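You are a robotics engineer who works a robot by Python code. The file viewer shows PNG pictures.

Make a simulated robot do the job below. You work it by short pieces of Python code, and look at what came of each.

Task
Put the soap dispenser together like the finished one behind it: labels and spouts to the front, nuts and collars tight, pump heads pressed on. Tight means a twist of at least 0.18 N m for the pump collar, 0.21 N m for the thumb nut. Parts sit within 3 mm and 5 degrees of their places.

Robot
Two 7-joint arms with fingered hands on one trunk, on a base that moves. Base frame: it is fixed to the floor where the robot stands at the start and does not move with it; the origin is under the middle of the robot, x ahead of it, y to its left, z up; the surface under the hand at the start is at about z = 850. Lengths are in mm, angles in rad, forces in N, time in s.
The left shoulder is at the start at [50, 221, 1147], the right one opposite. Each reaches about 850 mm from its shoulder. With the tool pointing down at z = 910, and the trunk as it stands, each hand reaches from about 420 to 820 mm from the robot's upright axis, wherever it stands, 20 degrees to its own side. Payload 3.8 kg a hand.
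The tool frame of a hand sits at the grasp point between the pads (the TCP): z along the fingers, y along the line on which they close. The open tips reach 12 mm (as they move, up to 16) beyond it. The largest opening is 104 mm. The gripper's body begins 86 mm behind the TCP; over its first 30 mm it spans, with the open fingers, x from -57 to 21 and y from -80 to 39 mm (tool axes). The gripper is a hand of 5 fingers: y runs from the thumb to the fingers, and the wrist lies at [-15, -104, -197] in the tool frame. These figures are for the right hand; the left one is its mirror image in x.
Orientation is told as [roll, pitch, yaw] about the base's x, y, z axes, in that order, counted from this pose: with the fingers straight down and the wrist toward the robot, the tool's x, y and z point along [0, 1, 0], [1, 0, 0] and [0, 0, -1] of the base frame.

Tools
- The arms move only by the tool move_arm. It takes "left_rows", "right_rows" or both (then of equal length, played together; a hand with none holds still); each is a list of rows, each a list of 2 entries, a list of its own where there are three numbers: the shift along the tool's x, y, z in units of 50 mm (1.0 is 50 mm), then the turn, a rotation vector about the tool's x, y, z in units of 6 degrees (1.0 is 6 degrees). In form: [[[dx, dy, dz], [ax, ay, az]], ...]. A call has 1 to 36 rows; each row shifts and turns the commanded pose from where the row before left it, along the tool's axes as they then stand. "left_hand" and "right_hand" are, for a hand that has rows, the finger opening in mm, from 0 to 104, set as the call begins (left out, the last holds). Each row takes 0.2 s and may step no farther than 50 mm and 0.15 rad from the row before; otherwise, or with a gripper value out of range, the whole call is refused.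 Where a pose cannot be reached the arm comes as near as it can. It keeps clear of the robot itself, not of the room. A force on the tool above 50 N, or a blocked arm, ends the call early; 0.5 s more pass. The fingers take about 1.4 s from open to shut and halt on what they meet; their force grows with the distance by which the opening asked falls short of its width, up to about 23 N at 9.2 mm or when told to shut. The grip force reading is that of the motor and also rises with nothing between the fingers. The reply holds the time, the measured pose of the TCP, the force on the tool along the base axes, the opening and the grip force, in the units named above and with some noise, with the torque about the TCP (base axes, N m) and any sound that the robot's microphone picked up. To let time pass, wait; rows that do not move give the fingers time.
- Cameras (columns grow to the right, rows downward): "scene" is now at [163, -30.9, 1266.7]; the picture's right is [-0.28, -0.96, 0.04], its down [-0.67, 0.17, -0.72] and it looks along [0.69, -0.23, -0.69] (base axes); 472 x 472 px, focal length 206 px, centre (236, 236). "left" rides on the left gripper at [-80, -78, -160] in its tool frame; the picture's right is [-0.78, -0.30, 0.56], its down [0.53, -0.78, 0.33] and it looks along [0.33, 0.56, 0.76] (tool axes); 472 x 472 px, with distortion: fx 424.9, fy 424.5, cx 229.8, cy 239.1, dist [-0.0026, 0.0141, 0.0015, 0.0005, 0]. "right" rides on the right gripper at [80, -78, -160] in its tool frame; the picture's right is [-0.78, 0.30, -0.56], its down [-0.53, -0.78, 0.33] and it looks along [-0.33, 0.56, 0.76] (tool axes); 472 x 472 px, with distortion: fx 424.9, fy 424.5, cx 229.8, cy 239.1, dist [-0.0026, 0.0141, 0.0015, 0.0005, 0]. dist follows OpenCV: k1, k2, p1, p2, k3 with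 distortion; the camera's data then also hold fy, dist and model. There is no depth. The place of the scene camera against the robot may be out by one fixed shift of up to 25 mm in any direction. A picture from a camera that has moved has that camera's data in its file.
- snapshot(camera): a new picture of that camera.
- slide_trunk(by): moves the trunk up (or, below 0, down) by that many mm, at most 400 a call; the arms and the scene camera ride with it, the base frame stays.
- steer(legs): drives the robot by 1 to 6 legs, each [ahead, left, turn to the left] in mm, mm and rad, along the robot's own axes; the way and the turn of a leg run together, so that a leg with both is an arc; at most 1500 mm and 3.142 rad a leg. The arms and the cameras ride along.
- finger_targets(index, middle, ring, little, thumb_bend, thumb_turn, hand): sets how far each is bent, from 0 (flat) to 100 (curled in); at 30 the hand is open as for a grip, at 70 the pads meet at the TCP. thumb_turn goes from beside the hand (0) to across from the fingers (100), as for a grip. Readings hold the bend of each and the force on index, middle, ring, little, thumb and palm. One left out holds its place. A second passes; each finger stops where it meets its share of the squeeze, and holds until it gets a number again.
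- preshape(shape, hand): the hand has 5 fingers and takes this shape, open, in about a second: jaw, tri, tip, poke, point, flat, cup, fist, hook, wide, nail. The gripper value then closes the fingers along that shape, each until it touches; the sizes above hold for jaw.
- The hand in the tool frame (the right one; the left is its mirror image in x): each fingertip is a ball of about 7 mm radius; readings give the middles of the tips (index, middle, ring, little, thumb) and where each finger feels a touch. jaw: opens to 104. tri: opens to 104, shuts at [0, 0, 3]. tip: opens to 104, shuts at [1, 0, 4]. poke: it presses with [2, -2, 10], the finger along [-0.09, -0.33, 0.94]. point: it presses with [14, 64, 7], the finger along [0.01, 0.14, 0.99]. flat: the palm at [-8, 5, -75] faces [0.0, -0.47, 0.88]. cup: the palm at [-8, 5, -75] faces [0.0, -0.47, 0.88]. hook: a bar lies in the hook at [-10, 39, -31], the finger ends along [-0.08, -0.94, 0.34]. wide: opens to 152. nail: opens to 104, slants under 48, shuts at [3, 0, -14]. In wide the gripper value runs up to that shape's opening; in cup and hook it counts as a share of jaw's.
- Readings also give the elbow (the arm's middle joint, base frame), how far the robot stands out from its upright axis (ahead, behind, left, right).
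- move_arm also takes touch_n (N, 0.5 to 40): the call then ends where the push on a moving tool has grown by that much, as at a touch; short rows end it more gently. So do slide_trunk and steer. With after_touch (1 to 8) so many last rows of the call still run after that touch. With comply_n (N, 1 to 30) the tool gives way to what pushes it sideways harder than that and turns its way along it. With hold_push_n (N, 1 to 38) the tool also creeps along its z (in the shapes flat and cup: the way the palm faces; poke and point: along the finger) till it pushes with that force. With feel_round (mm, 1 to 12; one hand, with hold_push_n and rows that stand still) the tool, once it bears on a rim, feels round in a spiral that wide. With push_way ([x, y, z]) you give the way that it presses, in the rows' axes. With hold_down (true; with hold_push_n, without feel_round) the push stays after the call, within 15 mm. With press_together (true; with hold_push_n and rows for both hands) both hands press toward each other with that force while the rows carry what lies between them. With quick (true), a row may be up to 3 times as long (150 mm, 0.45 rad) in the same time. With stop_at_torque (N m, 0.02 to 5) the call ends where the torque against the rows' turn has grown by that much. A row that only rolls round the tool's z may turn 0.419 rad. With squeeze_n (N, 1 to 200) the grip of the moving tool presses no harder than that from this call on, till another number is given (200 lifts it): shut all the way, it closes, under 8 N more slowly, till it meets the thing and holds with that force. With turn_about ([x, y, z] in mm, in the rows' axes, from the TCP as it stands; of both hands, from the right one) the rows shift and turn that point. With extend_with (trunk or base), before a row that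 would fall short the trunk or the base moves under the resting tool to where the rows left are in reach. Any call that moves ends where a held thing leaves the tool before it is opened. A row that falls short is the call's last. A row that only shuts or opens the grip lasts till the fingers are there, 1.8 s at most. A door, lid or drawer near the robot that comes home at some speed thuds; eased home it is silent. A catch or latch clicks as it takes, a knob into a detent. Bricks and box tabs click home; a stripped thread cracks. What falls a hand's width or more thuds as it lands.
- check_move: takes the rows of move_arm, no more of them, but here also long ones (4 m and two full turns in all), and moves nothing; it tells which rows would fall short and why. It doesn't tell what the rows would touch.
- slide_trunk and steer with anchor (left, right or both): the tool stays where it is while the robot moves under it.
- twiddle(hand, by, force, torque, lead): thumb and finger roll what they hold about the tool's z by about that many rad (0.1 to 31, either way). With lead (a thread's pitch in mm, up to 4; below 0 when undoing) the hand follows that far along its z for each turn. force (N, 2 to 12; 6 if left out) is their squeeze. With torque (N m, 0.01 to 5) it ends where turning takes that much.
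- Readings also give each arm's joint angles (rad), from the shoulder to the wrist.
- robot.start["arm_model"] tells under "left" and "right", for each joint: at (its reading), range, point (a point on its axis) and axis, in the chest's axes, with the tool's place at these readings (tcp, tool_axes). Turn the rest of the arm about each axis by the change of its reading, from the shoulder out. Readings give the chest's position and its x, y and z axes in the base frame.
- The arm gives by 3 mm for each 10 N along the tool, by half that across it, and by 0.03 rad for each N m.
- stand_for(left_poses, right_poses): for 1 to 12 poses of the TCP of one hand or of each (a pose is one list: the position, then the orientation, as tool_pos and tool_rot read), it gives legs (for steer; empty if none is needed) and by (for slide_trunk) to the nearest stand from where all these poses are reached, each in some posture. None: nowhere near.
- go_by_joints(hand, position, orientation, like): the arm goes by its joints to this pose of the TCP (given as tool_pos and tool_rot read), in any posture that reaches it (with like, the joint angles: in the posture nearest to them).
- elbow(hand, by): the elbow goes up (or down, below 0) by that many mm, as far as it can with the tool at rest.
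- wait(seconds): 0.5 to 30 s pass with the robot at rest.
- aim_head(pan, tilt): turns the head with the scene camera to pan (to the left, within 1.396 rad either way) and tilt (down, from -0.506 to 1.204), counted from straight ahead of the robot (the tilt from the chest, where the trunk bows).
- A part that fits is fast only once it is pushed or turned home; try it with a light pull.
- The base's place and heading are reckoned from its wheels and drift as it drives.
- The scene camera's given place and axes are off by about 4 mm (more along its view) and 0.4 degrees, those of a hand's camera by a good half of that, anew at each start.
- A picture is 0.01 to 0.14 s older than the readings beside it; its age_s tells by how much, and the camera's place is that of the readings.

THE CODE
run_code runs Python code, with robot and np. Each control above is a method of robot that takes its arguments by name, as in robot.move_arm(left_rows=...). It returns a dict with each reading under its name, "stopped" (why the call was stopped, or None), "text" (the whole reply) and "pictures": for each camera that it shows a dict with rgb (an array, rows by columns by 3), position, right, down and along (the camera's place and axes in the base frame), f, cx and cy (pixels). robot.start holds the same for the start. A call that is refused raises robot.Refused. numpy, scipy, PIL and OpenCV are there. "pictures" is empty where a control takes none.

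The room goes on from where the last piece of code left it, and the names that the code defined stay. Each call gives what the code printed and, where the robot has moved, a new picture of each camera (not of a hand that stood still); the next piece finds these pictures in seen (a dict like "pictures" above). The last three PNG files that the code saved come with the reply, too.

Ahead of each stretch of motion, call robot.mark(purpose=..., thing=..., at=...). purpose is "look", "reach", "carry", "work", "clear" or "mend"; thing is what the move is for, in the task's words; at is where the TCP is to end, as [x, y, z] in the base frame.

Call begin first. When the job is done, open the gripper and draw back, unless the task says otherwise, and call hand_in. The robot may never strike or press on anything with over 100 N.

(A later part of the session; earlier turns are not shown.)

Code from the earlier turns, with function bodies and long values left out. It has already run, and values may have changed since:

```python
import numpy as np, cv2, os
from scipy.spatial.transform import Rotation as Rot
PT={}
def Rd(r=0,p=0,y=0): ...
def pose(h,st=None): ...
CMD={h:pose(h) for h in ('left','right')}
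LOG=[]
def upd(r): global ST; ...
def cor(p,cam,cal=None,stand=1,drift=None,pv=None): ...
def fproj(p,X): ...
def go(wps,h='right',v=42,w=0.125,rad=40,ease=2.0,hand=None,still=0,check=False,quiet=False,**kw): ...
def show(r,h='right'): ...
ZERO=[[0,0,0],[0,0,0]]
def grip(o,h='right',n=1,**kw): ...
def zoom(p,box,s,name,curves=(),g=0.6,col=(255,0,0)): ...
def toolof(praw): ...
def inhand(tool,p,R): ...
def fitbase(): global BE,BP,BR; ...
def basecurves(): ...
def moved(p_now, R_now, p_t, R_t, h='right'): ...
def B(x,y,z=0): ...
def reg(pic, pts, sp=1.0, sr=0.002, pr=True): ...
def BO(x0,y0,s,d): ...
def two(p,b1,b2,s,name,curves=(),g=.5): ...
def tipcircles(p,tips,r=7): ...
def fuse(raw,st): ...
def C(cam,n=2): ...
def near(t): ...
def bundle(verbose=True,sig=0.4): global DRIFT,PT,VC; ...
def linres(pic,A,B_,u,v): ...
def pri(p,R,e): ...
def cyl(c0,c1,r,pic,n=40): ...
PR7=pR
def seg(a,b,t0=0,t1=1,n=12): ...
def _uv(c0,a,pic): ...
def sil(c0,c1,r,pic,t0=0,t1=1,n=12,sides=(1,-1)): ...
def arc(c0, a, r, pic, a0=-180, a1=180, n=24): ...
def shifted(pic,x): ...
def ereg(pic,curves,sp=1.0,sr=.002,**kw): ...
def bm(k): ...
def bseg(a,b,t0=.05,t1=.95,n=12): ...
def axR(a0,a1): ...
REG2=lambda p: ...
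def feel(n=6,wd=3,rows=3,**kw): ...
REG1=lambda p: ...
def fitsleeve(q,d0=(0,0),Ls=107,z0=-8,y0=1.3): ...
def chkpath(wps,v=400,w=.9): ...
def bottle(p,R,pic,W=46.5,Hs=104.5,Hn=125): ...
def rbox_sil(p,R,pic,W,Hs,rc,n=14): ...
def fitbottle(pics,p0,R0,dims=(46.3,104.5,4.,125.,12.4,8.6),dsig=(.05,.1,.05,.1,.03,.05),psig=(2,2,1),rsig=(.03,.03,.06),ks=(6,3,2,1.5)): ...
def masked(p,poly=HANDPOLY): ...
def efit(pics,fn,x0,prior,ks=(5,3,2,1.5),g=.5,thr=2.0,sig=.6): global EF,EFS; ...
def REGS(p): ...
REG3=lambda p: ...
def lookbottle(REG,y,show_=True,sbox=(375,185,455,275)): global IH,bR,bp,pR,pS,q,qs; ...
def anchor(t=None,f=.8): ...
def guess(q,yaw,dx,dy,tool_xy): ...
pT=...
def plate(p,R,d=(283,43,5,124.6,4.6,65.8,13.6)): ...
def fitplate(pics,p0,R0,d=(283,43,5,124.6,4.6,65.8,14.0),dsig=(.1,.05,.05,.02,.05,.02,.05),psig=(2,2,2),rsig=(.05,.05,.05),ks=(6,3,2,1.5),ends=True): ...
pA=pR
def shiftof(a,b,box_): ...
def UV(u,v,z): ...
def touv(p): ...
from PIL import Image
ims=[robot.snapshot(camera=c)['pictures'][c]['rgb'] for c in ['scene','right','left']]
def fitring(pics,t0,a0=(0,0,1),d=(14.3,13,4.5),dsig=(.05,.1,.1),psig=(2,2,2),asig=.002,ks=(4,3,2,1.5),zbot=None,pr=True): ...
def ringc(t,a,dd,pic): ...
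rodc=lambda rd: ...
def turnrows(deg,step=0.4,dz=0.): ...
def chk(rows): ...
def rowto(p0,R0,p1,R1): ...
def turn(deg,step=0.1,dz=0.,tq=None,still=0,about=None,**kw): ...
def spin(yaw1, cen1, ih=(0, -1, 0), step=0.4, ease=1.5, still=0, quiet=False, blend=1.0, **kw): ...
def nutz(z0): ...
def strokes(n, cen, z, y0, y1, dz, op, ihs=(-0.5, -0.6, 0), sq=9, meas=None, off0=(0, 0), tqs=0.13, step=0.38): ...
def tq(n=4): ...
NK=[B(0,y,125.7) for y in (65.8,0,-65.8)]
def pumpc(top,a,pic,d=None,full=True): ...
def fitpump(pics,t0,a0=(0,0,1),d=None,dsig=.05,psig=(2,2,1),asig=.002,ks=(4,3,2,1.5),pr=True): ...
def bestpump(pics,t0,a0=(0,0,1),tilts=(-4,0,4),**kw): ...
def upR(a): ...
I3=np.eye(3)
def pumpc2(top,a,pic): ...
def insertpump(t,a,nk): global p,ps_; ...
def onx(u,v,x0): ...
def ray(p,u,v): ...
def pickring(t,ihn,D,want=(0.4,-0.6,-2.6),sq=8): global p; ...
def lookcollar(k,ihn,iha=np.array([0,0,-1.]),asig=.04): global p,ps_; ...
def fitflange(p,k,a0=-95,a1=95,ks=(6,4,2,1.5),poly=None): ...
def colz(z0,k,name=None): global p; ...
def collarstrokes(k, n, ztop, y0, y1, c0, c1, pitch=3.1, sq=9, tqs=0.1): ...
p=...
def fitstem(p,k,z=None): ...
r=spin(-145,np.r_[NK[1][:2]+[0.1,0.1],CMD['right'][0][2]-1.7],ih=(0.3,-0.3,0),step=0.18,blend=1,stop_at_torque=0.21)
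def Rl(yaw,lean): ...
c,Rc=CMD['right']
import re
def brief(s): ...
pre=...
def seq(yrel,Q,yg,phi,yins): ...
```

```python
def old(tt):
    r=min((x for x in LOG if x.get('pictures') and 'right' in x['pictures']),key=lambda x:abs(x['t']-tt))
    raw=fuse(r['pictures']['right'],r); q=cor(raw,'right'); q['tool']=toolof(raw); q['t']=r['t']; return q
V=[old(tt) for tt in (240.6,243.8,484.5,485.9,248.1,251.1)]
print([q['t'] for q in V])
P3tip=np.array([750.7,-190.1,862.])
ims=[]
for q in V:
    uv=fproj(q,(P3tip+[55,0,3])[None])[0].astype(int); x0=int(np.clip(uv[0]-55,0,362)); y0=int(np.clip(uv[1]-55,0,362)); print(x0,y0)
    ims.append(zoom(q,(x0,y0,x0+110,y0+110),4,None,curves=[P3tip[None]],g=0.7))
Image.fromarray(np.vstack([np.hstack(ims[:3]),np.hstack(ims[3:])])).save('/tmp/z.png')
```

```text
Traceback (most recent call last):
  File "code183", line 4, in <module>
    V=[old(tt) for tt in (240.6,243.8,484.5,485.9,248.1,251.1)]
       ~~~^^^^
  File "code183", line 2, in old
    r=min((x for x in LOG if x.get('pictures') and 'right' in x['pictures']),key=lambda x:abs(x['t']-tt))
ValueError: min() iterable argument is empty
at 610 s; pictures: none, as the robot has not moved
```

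```python
def ispic(x): return isinstance(x,dict) and 'rgb' in x and 'position' in x
cands={}
for k,v in list(globals().items()):
    if ispic(v): cands[k]=v
    elif isinstance(v,dict):
        for k2,v2 in v.items():
            if ispic(v2): cands[f'{k}[{k2}]']=v2
    elif isinstance(v,(list,tuple)):
        for i,v2 in enumerate(v[:50]):
            if ispic(v2): cands[f'{k}[{i}]']=v2
P3tip=np.array([750.7,-190.1,862.]); M=P3tip+[70,0,3]; got=[]
for k,q in cands.items():
    try:
        if (M-np.array(q['position']))@np.array(q['along'])<0: continue
        uv=fproj(q,M[None])[0]
        if (uv>10).all() and (uv<462).all(): got.append(k); print(k,np.round(q['position']),uv.round(),round(q['f']),round(np.linalg.norm(M-q['position'])/q['f'],2))
    except Exception as e: pass
```

```text
Traceback (most recent call last):
  File "code184", line 6, in <module>
    for k2,v2 in v.items():
                 ~~~~~~~^^
RuntimeError: dictionary changed size during iteration
at 610 s; pictures: none, as the robot has not moved
```

```python
cands={}
for k,v in list(globals().items()):
    if k in('cands','v','v2','q'): continue
    if ispic(v): cands[k]=v
    elif isinstance(v,dict):
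        for k2,v2 in list(v.items()):
            if ispic(v2): cands[f'{k}[{k2}]']=v2
    elif isinstance(v,(list,tuple)):
        for i,v2 in enumerate(v[:50]):
            if ispic(v2): cands[f'{k}[{i}]']=v2
P3tip=np.array([750.7,-190.1,862.]); M=P3tip+[70,0,3]; got=[]
for k,q in cands.items():
    try:
        if (M-np.array(q['position']))@np.array(q['along'])<0: continue
        uv=fproj(q,M[None])[0]
        if (uv>10).all() and (uv<462).all(): got.append(k); print(k,np.round(q['position']),uv.round(),round(q['f']),round(np.linalg.norm(M-q['position'])/q['f'],2),'raw' in q)
    except Exception as e: pass
```

```text
seen[scene] [ 250.   50. 1284.] [252. 205.] 206 3.62 False
seen[left] [ 393.  534. 1257.] [106.  76.] 425 2.18 False
S [ 163.  -31. 1267.] [223. 188.] 206 3.81 False
R_ [ 313. -271. 1324.] [111.  39.] 425 1.62 False
s1 [ 163.  -31. 1267.] [223. 188.] 206 3.81 False
l1 [ 418.  -75. 1310.] [407.  55.] 425 1.44 False
r1 [ 313. -271. 1324.] [111.  39.] 425 1.62 False
S0 [ 169.  -16. 1265.] [229. 188.] 206 3.8 False
L0 [ 420.  -75. 1310.] [406.  56.] 425 1.44 False
o[0] [ 418.  -75. 1310.] [407.  55.] 425 1.44 False
P1b[left] [ 420.  564. 1257.] [ 38. 186.] 425 2.21 False
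P1b[right] [ 408. -188. 1324.] [133. 117.] 425 1.45 False
VC[S0] [ 171.  -18. 1269.] [228. 188.] 206 3.8 False
VC[L0] [ 422.  -78. 1313.] [404.  58.] 425 1.44 False
VC[R0] [ 311. -271. 1323.] [110.  37.] 425 1.62 False
VC[S1] [ 267.   63. 1265.] [258. 198.] 206 3.53 False
VC[L1] [ 418.  560. 1258.] [ 38. 186.] 425 2.21 False
VC[R1] [ 405. -189. 1322.] [131. 115.] 425 1.45 False
VC[S2] [ 265.   64. 1269.] [258. 200.] 206 3.55 False
VC[L2] [ 392.  530. 1258.] [106.  77.] 425 2.18 False
VC[S5] [ 264.   64. 1272.] [258. 200.] 206 3.56 False
VC[R7] [ 573. -128. 1151.] [185. 165.] 425 0.9 False
VC[R11] [ 587.  -72. 1146.] [233. 210.] 425 0.9 False
VC[R12] [ 452. -453. 1169.] [386. 295.] 425 1.28 False
P3[scene] [ 256.   50. 1268.] [252. 199.] 206 3.56 False
P3[left] [ 394.  534. 1256.] [107.  76.] 425 2.18 False
pS [ 263.   64. 1275.] [257. 202.] 206 3.57 True
pL [ 391.  530. 1258.] [107.  76.] 425 2.18 False
P5[scene] [ 256.   50. 1269.] [252. 200.] 206 3.56 False
pT [ 424. -431. 1140.] [243.  33.] 425 1.27 True
qs [ 262.   64. 1274.] [257. 201.] 206 3.57 True
PR7 [ 573. -129. 1151.] [185. 164.] 425 0.9 True
PR9 [ 586.  -72. 1147.] [233. 210.] 425 0.91 True
PR12 [ 453. -453. 1169.] [386. 294.] 425 1.28 True
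PR13 [ 445. -449. 1163.] [380. 266.] 425 1.28 True
pA [ 458.   89. 1040.] [392. 100.] 425 1.15 True
pB [ 458.   89. 1040.] [393. 100.] 425 1.15 True
pl [ 394.  532. 1259.] [107.  76.] 425 2.18 True
ps_ [ 261.   63. 1279.] [257. 203.] 206 3.59 True
pcc [ 574.  -21. 1056.] [379. 252.] 425 0.83 True
at 610 s; pictures: none, as the robot has not moved
```

```python
V=[cands[k] for k in ('PR7','PR9','pA','pT','PR12','PR13')]
ims=[]; O0=[]
for q in V:
    uv=fproj(q,(P3tip+[60,0,3])[None])[0].astype(int); x0=int(np.clip(uv[0]-55,0,362)); y0=int(np.clip(uv[1]-55,0,362)); print(x0,y0); O0.append((x0,y0))
    ims.append(zoom(q,(x0,y0,x0+110,y0+110),4,None,curves=[P3tip[None]],g=0.7))
Image.fromarray(np.vstack([np.hstack(ims[:3]),np.hstack(ims[3:])])).save('/tmp/z.png')
print({k:np.round(v,1).tolist() for k,v in PT.items()})
```

```text
126 117
174 163
338 52
182 0
325 235
319 208
{'pump1 top': [583.4, -70.7, 987.0], 'sleeve1 top': [665.7, -151.7, 964.5], 'sleeve2 top': [653.7, -210.2, 964.7], 'rack hole3': [753.7, -219.9, 963.8], 'rack hole2': [765.0, -161.2, 963.8], 'rack hole1': [776.4, -102.4, 963.9], 'rack BL': [802.0, -72.6, 962.9], 'rack FL': [763.8, -65.3, 962.5], 'rack BR': [764.4, -258.0, 964.1], 'rack FR': [729.4, -250.4, 962.3], 'mat BR': [791.4, -287.4, 856.8], 'green top': [458.3, 6.5, 984.7], 'plate hole L': [550.7, 114.4, 864.9], 'plate FL': [532.8, 132.9, 863.1], 'plate BL': [575.1, 124.3, 864.6], 'collarA': [576.7, -209.7, 877.0], 'rod1 top': [537.7, -321.7, 983.7], 'ref nut': [750.0, -363.7, 988.1], 'ref FL': [668.3, -327.7, 858.6], 'ref head1': [738.7, -421.0, 1023.0], 'ref head2': [721.9, -483.9, 1023.8], 'head2': [787.4, -125.5, 878.6], 'head2 tip': [784.6, -166.0, 877.7], 'head1': [747.8, 68.6, 877.3], 'head1 tip': [765.7, 31.3, 873.2], 'pump3 tip': [751.2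, -190.1, 862.3], 'pump2 top': [448.0, 65.7, 986.2], 'grate c1': [749.3, -10.0, 883.3], 'grate c2': [742.6, -40.5, 884.4], 'bar1 near': [583.8, -32.9, 863.0], 'bar2 near': [623.0, 164.0, 861.7], 'tray FL': [683.4, 201.7, 875.2], 'plate hole R': [502.3, -130.1, 864.7], 'amber top': [565.5, 185.1, 985.3], 'collarB': [410.1, -178.6, 877.5], 'nutA': [486.1, -179.2, 874.3], 'nutB': [446.2, -95.0, 874.4], 'grate c4': [575.3, -6.4, 883.4], 'mat FR': [361.6, -202.6, 857.2], 'white top': [680.8, 113.7, 985.7], 'collarC': [669.6, -86.6, 877.9], 'mat BL': [879.4, 180.3, 862.3], 'mat FL': [453.5, 265.5, 856.2], 'plate big1': [539.2, 56.6, 864.5], 'plate big2': [526.8, -8.0, 864.3], 'pump2 tip': [448.3, 66.3, 860.8], 'plate big3': [513.8, -72.5, 864.5], 'b FL': [448.0, -302.5, 860.4], 'b BL': [576.3, -302.9, 859.6], 'fr FLb': [452.2, -352.7, 863.5], 'fr BLt': [498.9, -353.2, 865.4], 'fr BRt': [497.4, -538.7, 867.9], 'p1 BLt': [563.5, -353.4, 883.6], 'p1 BRt': [564.9, -408.5, 882.5], 'p1 FLb': [510.8, -353.7, 860.4], 'p2 BLt': [563.9, -419.4, 883.0], 'p2 BRt': [563.0, -473.4, 883.3], 'p2 FLb': [510.1, -419.3, 861.6], 'p3 BLt': [564.8, -487.2, 880.7], 'p3 BRt': [562.2, -538.9, 885.3], 'rod2 top': [536.6, -571.4, 983.3]}
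at 610 s; pictures: z.png
```

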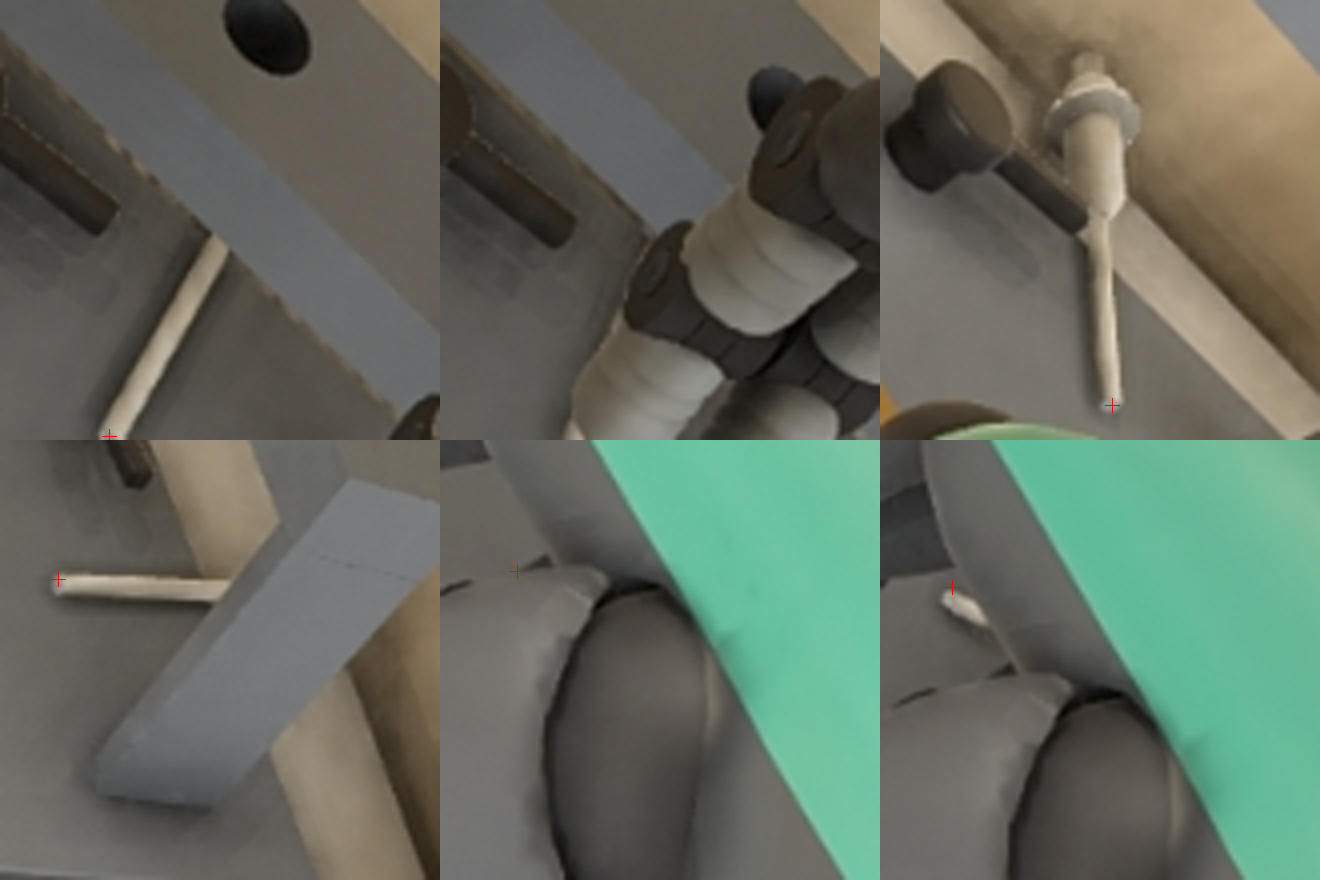

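```python
ps_=C('scene',8); pl=C('left',6)
o,d=ray(pA,390,66.5)
tip=np.array([751.2,-190.1,862.0])
b=(o-tip)@d; cc=(o-tip)@(o-tip)-125.5**2
for s in (-b-np.sqrt(b*b-cc),-b+np.sqrt(b*b-cc)): print(o+s*d)
top0=o+(-b+np.sqrt(b*b-cc))*d; a0=(top0-tip)/np.linalg.norm(top0-tip)
def tubeonly(pic,top,a,s0): return sil(top-s0*a,top-123*a,2.6,pic,n=12)+[arc(top-126*a,a,2.6,pic,n=8)]
def fn(x):
    tp_=x[:3]; a=x[3:]-tp_; a/=np.linalg.norm(a); top=tp_+126.1*a
    cs=[(0,c_) for c_ in sil(top-30*a,top-56*a,7.13,pA,n=8)+[arc(top-26.5*a,a,12.5,pA,n=24)]+sil(top-1*a,top-8*a,3.95,pA,n=4)+tubeonly(pA,top,a,72)]
    cs+=[(1,c_) for c_ in tubeonly(PR7,top,a,82)]+[(2,c_) for c_ in tubeonly(pT,top,a,84)]
    return cs
x=efit([pA,PR7,pT],fn,np.r_[tip,top0],lambda x:np.r_[(x[:3]-tip)/1.5,(np.linalg.norm(x[3:]-x[:3])-126)/.5,(x[3:]-top0)/10],ks=(4,3,2,1.5))
T3=x[:3]; A3=(x[3:]-x[:3]); A3/=np.linalg.norm(A3); TOP3=T3+126.1*A3; print(T3,TOP3,A3.round(3).tolist(),'incline',np.degrees(np.arcsin(A3[2])),'heading',np.degrees(np.arctan2(A3[1],A3[0])))
def pumpfull(top,a,pic): return pumpc(top,a,pic)[:6]+sil(top-28*a,top-58*a,7.13,pic)+tubeonly(pic,top,a,62)
matedge=[seg([791.4,-287.4,858.5],[879.4,180.3,858.5])]
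i1=zoom(pA,(338,42,448,162),6,None,curves=pumpfull(TOP3,A3,pA)+matedge)
i2=zoom(ps_,(230,185,290,225),11,None,curves=pumpfull(TOP3,A3,ps_)+matedge)
Image.fromarray(i1).save('/tmp/z.png'); Image.fromarray(i2).save('/tmp/z2.png')
zoom(pl,(70,40,160,120),8,'/tmp/z1.png',curves=pumpfull(TOP3,A3,pl)+matedge)
```

```text
[721.9 -88.6 929.8]
[ 876.6 -192.7  865. ]
efit: 126/144 pts, median |res| 0.22 px, within .7px 87%
[ 751.7 -190.8  861.1] [ 877.7 -194.2  863. ] [1.0, -0.027, 0.015] incline 0.8742958133266899 heading -1.56594389784763
at 610 s; pictures: z.png, z2.png, z1.png
```

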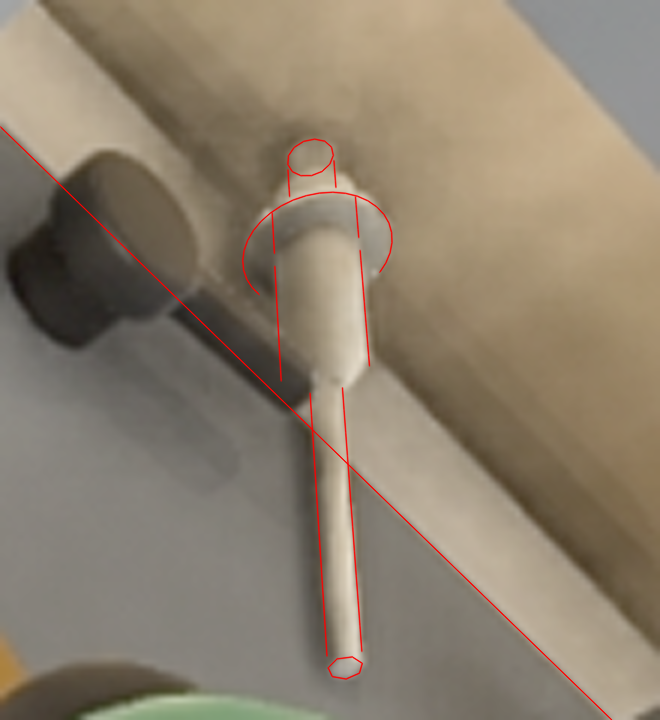

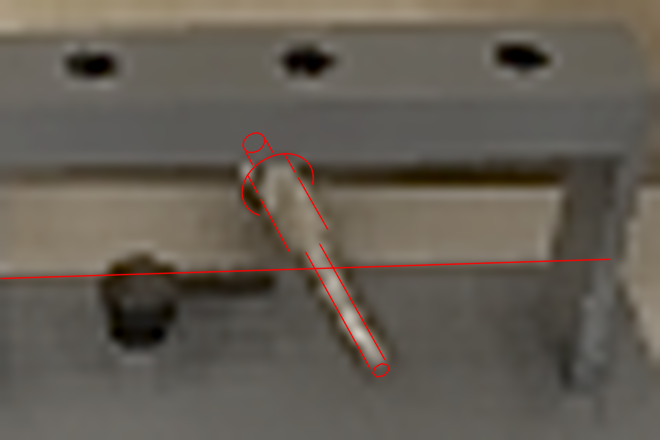

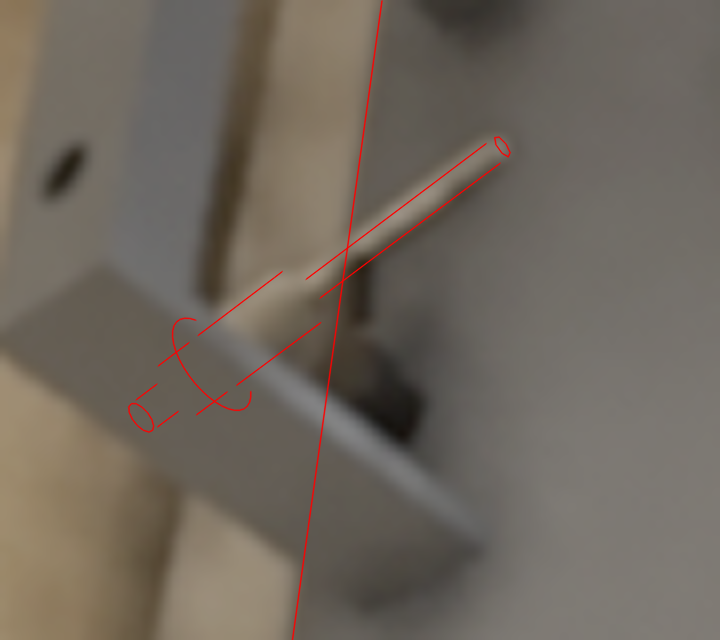

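```python
tp,tR=p['tool']
for nm,uv in dict(mPIP=(290,243),mDIP=(273,297)).items(): print(nm,[onx(*uv,x0).tolist() for x0 in (-4,-2,0)])
pegs=[np.array([665.7,-151.7]),np.array([653.7,-210.2])]
cur=[seg(np.r_[g,859],np.r_[g,879],n=2) for g in pegs]+[np.r_[g,879][None] for g in pegs]
uv=fproj(pA,np.array([[660,-180,868.]]))[0]; print(uv)
zoom(ps_,(245,215,305,250),14,'/tmp/z.png',curves=cur)
BALL=np.array([0.3,-0.7,3.5])
def bw(q,yaw,lean,*rest):
    R=Rl(yaw,lean); return (np.array(q,float)-R@BALL,R)+rest
c,Rc=CMD['right']
w=[(c+[0,0,55],Rc),bw((620,-230,1040),-93,18),bw((712,-190,895),-93,40),bw((758,-191,868),-93,40),bw((718,-190,868),-93,24),bw((762,-191,868),-93,44),bw((735,-191,895),-93,46),bw((650,-188,897),-93,46),bw((560,-170,875),-45,44),bw((580,-150,920),-45,5),bw((603,-127,872),-45,-35),bw((580,-200,1050),-60,10),bw(NK[0]+[0,0,125],-85,49),bw(NK[0]+[0,0,9],-85,49)]
print(chkpath(w))
```

```text
mPIP [[-4.0, 30.9, -30.1], [-2.0, 28.3, -33.1], [0.0, 25.7, -36.1]]
mDIP [[-4.0, 3.5, -28.5], [-2.0, 1.5, -31.6], [0.0, -0.5, -34.6]]
[403.2 226.3]
every row is in reach
at 610 s; pictures: scene, z.png
```

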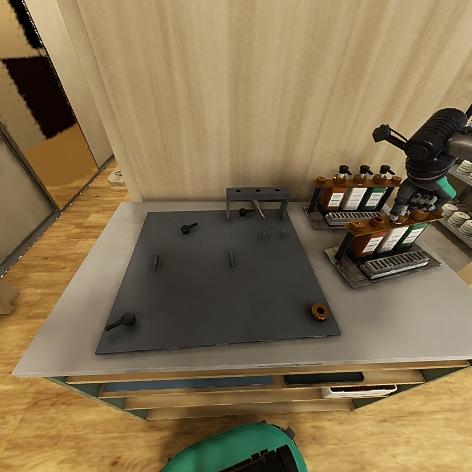

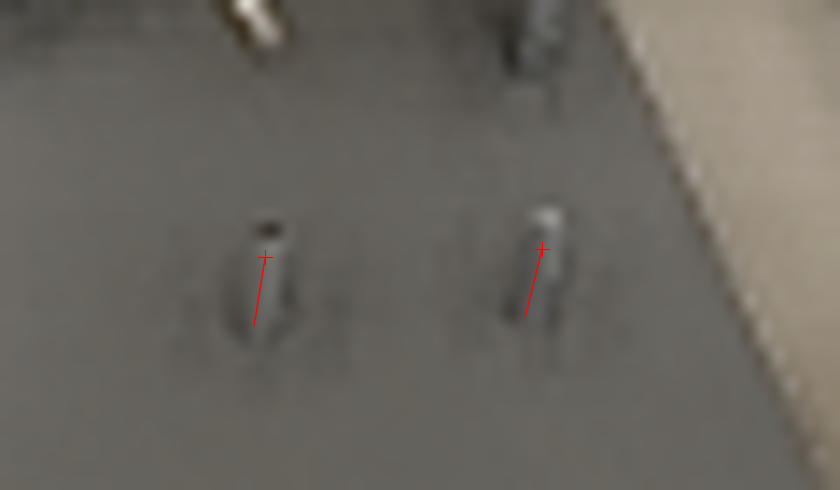

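```python
robot.mark(purpose='clear',thing='pump collar',at=[537,-447,1040])
r=grip(46,n=1)
c,Rc=CMD['right']
robot.mark(purpose='reach',thing='pump',at=[755,-191,870])
wps=[(c+[0,0,54],Rc,16),bw((590,-255,1050),-100,14,60),bw((668,-175,955),-106,32,40),bw((714,-184,897),-106,35)]
if go(wps,check=True):
    r=go(wps,hand=46,still=1) if False else go(wps,still=1)
    p=C('right',6); ps_=C('scene',6); pl=C('left',6)
    rack=[np.array([[763.8,-65.3,z],[729.4,-250.4,z],[764.4,-258,z],[802,-72.6,z],[763.8,-65.3,z]]) for z in (963.5,942)]
    rack=[np.vstack([seg(q[i],q[i+1]) for i in range(4)]) for q in rack]
    zoom(p,(0,0,472,472),2,'/tmp/z.png',curves=tubeonly(p,TOP3,A3,62)+rack)
    zoom(pl,(60,0,260,200),5,'/tmp/z1.png',curves=tubeonly(pl,TOP3,A3,62)+rack)
    zoom(ps_,(200,160,320,270),8,'/tmp/z2.png')
    print(r['right_elbow'],r['right_joint angles'])
```

```text
t 611.0 stop: None | pos [536.6, -447.6, 987.0] rpy [  0.1   0.2 -84.6] cmd [ 536.4 -447.7  987.3] F [0.0, -0.3, -0.3] T [0.0, 0.0, -0.02] open 46.7 gf 0.1 ff [0.0, 0.0, 0.0, 0.0, 0.0, 0.0]
    left_mean force : [0.06, 0.11, 0.14]
    right_mean force : [-0.13, -0.2, 0.52]
    tips [[0.1, 29.8, 4.2], [-8.7, -2.6, -48.4], [-25.1, -6.7, -55.3], [-36.9, -7.9, -63.1], [0.5, -31.0, 3.2]]
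13 rows: every row is in reach
t 614.2 stop: None | pos [714.0, -184.3, 899.5] rpy [  35.    -0.2 -106.5] cmd [ 711.6 -184.1  899.7] F [-0.8, 0.0, -0.3] T [-0.01, 0.0, 0.0] open 46.7 gf 0.0 ff [0.0, 0.0, 0.0, 0.0, 0.1, 0.0]
[404.8, -272.3, 1145.5] [1.712, 0.572, -1.871, 1.466, 0.881, -1.747, 3.004]
at 614 s; pictures: scene, right, z.png, z1.png, z2.png
```

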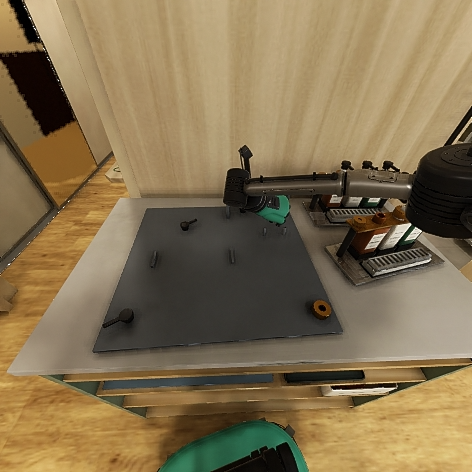

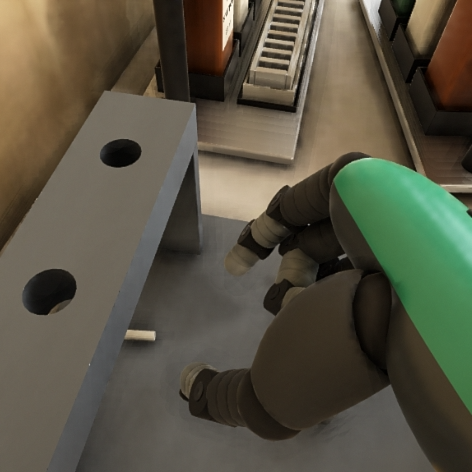

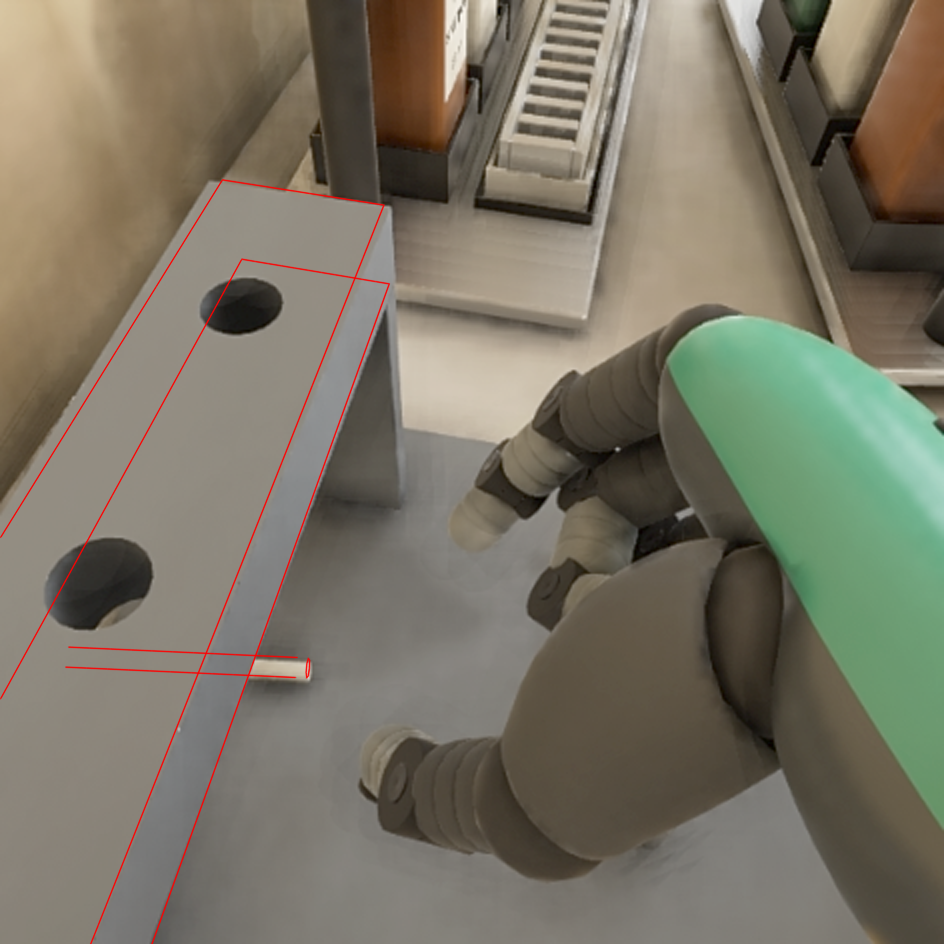

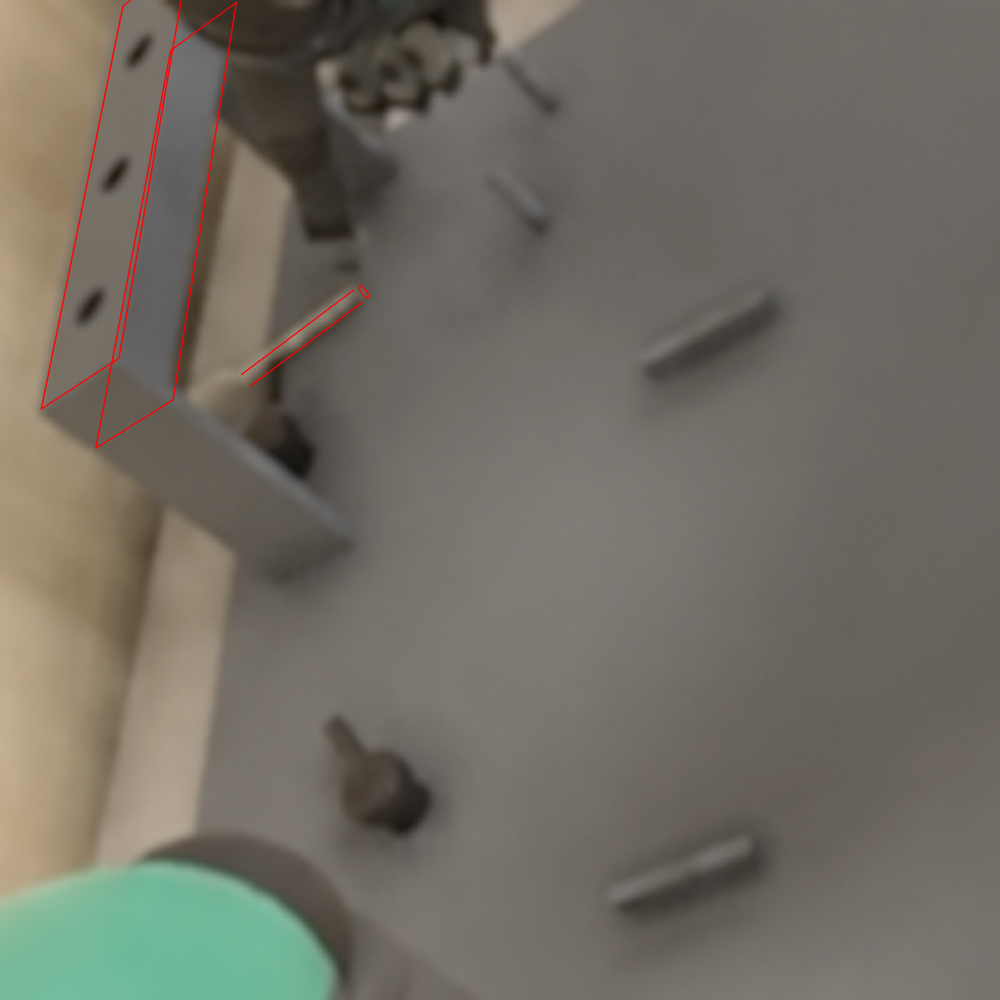

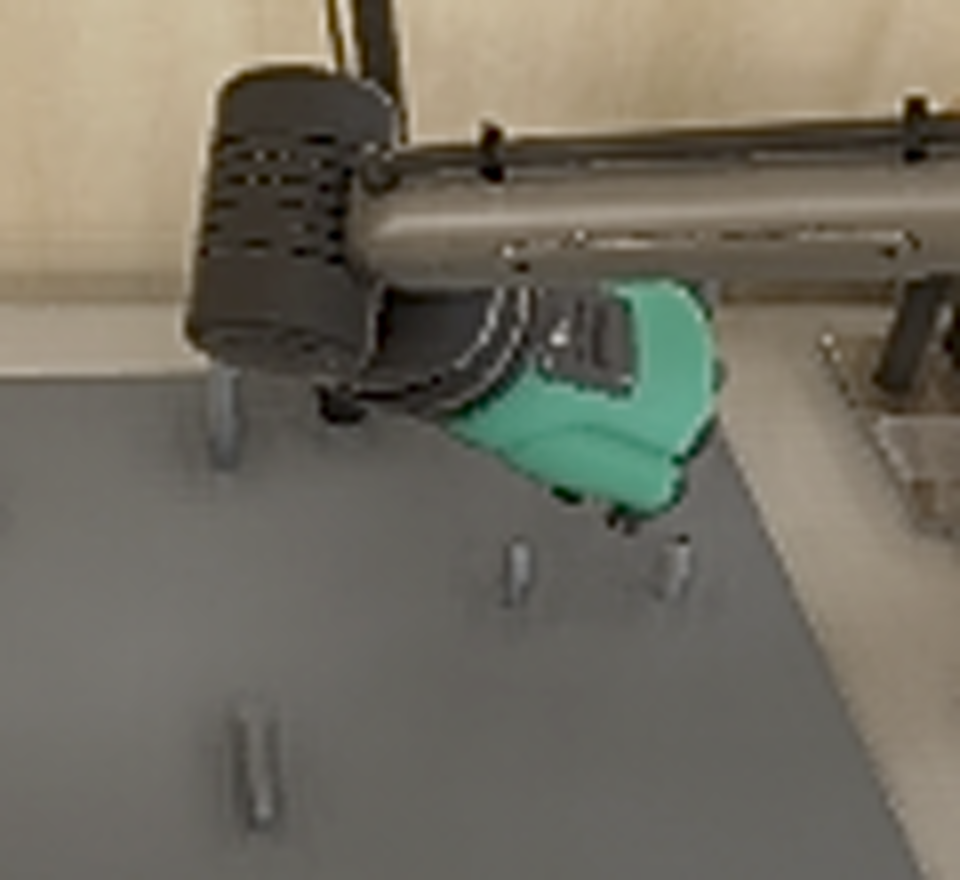

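```python
def ballpos(): 
    pm,Rm_=pose('right'); return pm+Rm_@BALL
c,Rc=CMD['right']; off=(c+Rc@BALL)-ballpos(); print(off)
G1=T3+7*A3; print(G1)
r=go([bw(np.array([742,-189,882])+off*.5,-105,38,10),bw(np.r_[G1[:2],871.5]+off*.5,-105,39)],v=8,w=0.05,hand=14,touch_n=3)
print(ballpos(),r['right_fingertips'])
p=C('right',6); pl=C('left',4)
zoom(p,(130,230,290,400),5,'/tmp/z.png',curves=tubeonly(p,TOP3,A3,62)+rack+[(p['tool'][0]+p['tool'][1]@BALL)[None]])
zoom(pl,(80,0,200,110),8,'/tmp/z1.png',curves=tubeonly(pl,TOP3,A3,62)+rack)
print(inhand(p['tool'],G1,I3)[0], p['tool'][0]+p['tool'][1]@BALL)
```

```text
[-2.4  0.3  0.2]
[ 758.7 -191.   861.2]
t 616.9 stop: None | pos [759.0, -192.5, 874.4] rpy [  39.1   -0.3 -105.7] cmd [ 755.  -190.9  874.1] F [-0.8, -0.8, -0.5] T [-0.01, -0.01, -0.03] open 11.7 gf 0.1 ff [0.1, 0.1, 0.0, 0.0, 0.0, 0.0]
[ 761.5 -192.5  871.9] [[0.0, 13.9, 3.9], [-8.9, -3.1, -46.8], [-24.8, -6.9, -54.9], [-35.6, -8.2, -62.1], [0.4, -15.5, 3.1]]
[-9.1 -1.4 10. ] [ 761.6 -192.4  872.2]
at 617 s; pictures: scene, right, z.png, z1.png
```

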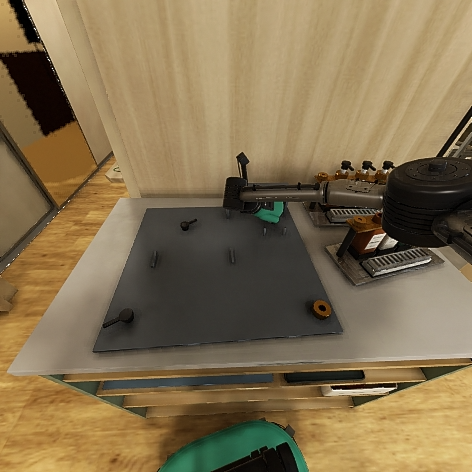

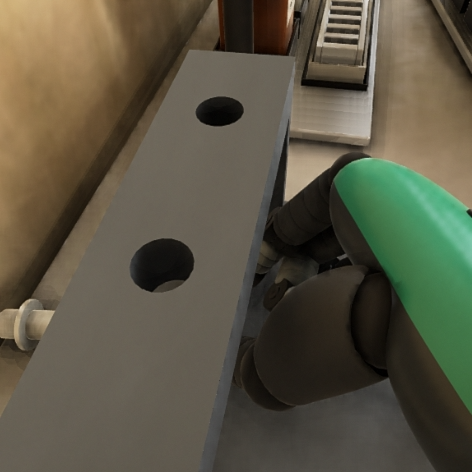

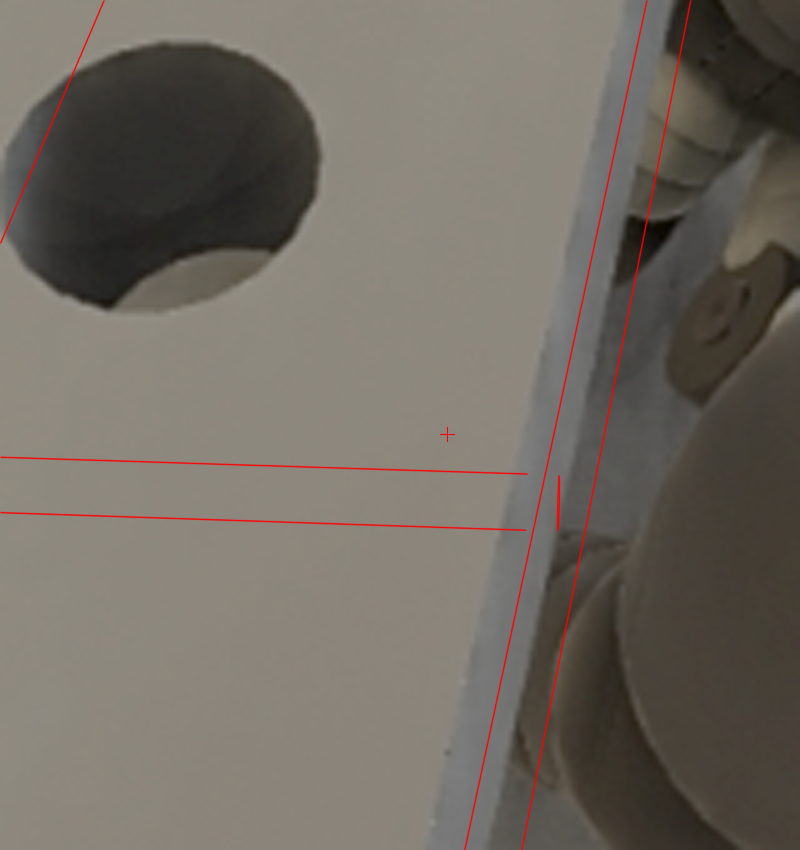

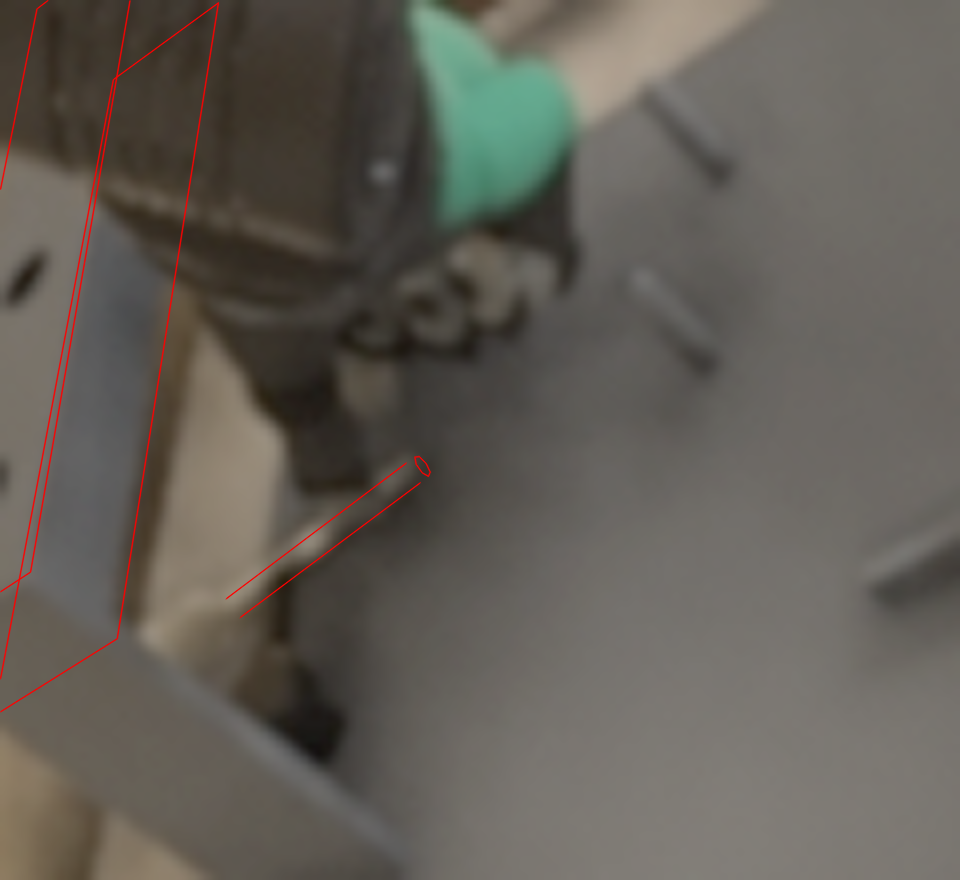

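```python
c,Rc=CMD['right']
r=go([(c+[-0.5,1.3,-1],Rc,1),(c+[-0.5,1.3,-9],Rc)],v=1.5,ease=1,touch_n=1.5)
print(ballpos())
down=lambda: list(CMD['right'][1].T@np.array([0,0,-1.]))
r=grip(0,n=2,squeeze_n=6,hold_push_n=2.5,push_way=down())
print(ballpos())
p=C('right',4); pl=C('left',4)
zoom(p,(0,250,120,400),6,'/tmp/z.png',curves=pumpfull(TOP3,A3,p))
zoom(pl,(80,0,200,110),8,'/tmp/z1.png',curves=tubeonly(pl,TOP3,A3,62))
```

```text
t 618.4 stop: stopped in row 5 (right hand): the force on the tool changed by as much as was asked; the commanded pose now lies on the row's line, as far along as the tool got | pos [756.3, -189.3, 870.4] rpy [  39.1   -0.2 -105.7] cmd [ 754.5 -189.6  870.4] F [0.4, -0.1, 0.8] T [0.0, 0.01, -0.02] open 11.8 gf 0.0 ff [0.0, 0.1, 0.0, 0.1, 0.8, 0.0]
    right_touch : [None, None, None, None, [-5.7, -16.0, 11.8]]
[ 758.8 -189.3  867.9]
t 619.5 stop: None | pos [756.5, -189.2, 870.5] rpy [  39.1   -0.3 -105.7] cmd [ 754.5 -189.6  870.4] F [0.3, 1.1, 1.2] T [-0.01, 0.0, -0.01] open 0.0 gf 3.2 ff [0.1, 0.1, 0.0, 0.0, 0.0, 0.0]
    left_mean force : [0.04, -0.12, -0.35]
    right_mean force : [0.2, 0.01, 0.52]
    tips [[1.4, 2.1, 4.2], [-8.7, -1.6, -49.9], [-25.6, -7.5, -57.6], [-36.9, -7.8, -64.6], [0.0, -5.4, 3.7]]
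[ 759.  -189.2  868. ]
at 619 s; pictures: scene, right, z.png, z1.png
```

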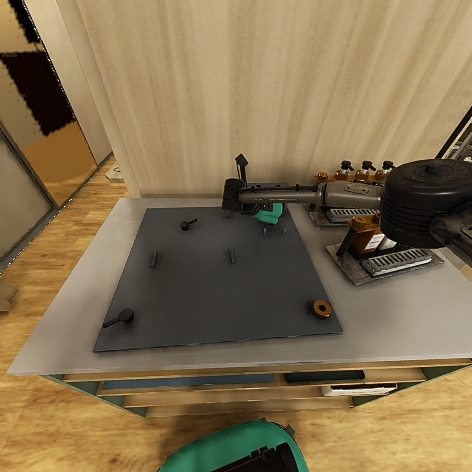

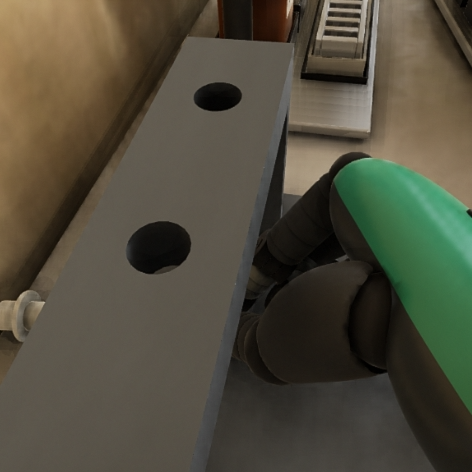

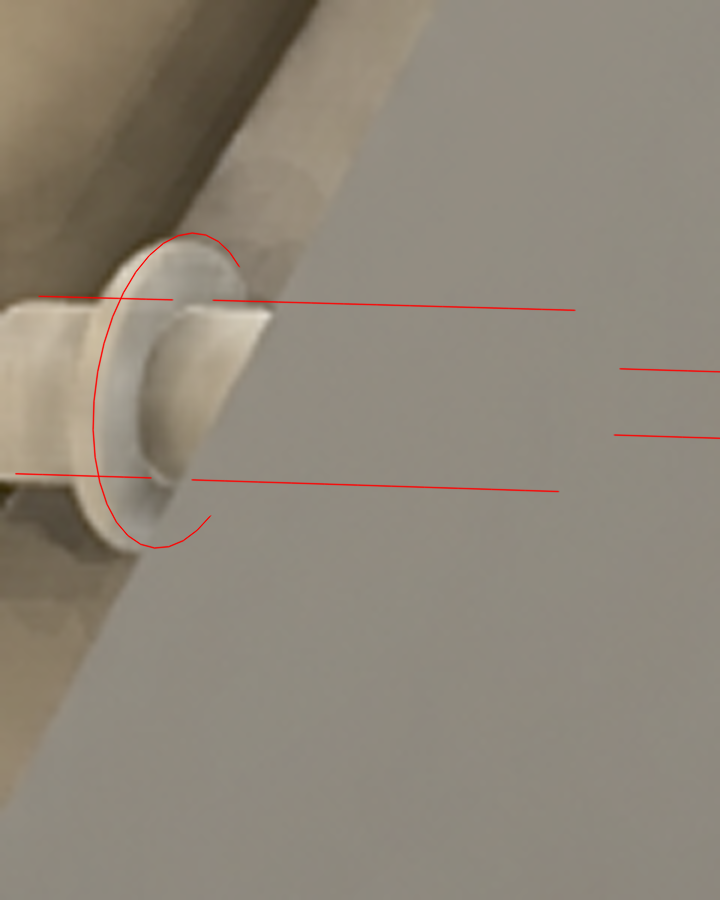

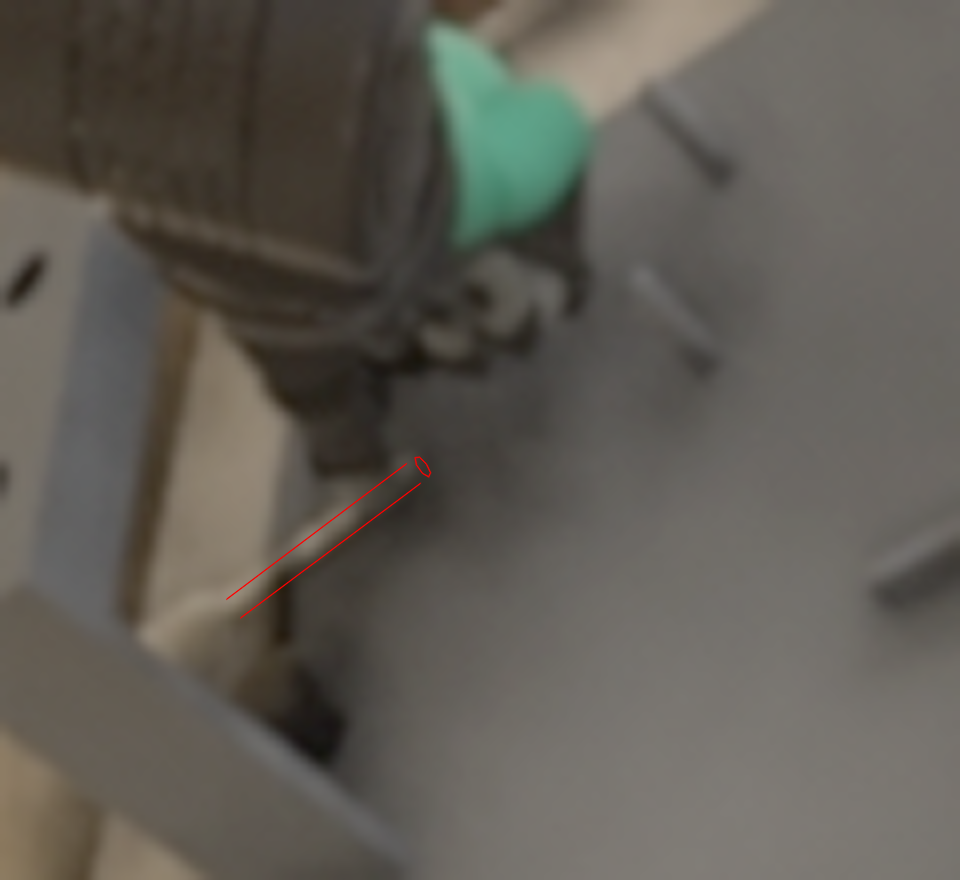

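```python
r=upd(robot.move_arm(right_rows=[ZERO]*4,hold_push_n=3,push_way=down())); show(r)
print(ballpos(),r['right_fingertips'])
pm,Rm_=pose('right')
for k,q in enumerate(r.get('right_touch') or []):
    if q: print(k,pm+Rm_@np.array(q))
```

```text
t 620.5 stop: None | pos [756.3, -189.6, 870.0] rpy [  39.1   -0.3 -105.7] cmd [ 754.5 -189.6  870.4] F [0.6, 1.0, 4.2] T [0.03, 0.05, 0.03] open 0.0 gf 5.0 ff [0.1, 0.1, 0.0, 0.1, 0.0, 0.1]
    left_mean force : [-0.06, 0.08, -0.18]
    right_mean force : [0.19, 0.8, 2.65]
[ 758.8 -189.6  867.5] [[1.6, 2.5, 4.0], [-9.1, -3.3, -54.8], [-25.3, -5.1, -62.8], [-36.0, -7.1, -69.2], [-0.6, -4.7, 1.9]]
at 621 s; pictures: scene
```

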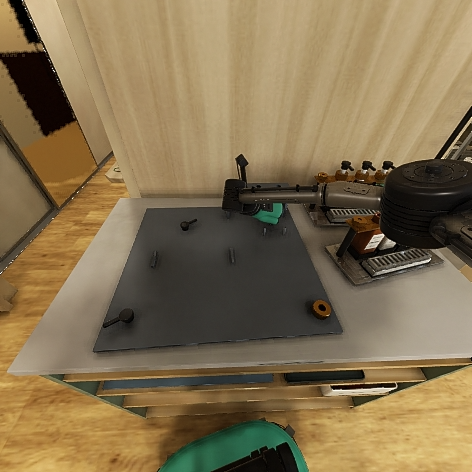

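```python
robot.mark(purpose='work',thing='pump',at=[718,-189,870])
c,Rc=CMD['right']; b=c+Rc@BALL
r=go([bw(b-12*np.r_[A3[:2],0],-105,35)],v=3,w=0.04,hold_push_n=2.5,push_way=down())
print(ballpos(),r['right_fingertips'])
p=C('right',4); pl=C('left',4); ps_=C('scene',4)
zoom(p,(0,200,300,420),3,'/tmp/z.png',curves=pumpfull(TOP3,A3,p))
zoom(pl,(80,0,200,110),8,'/tmp/z1.png',curves=tubeonly(pl,TOP3,A3,62))
```

```text
t 622.1 stop: None | pos [744.6, -189.8, 870.5] rpy [  35.1   -0.2 -105.6] cmd [ 742.7 -189.3  870.6] F [0.4, -0.2, 1.1] T [0.01, 0.02, 0.0] open 0.0 gf 5.6 ff [0.0, 0.0, 0.0, 0.0, 0.0, 0.1]
[ 747.  -189.7  867.8] [[1.6, 2.5, 4.0], [-9.1, -3.3, -54.8], [-25.3, -5.1, -62.8], [-36.0, -7.1, -69.2], [-0.6, -4.7, 1.9]]
at 622 s; pictures: scene, right, z.png, z1.png
```

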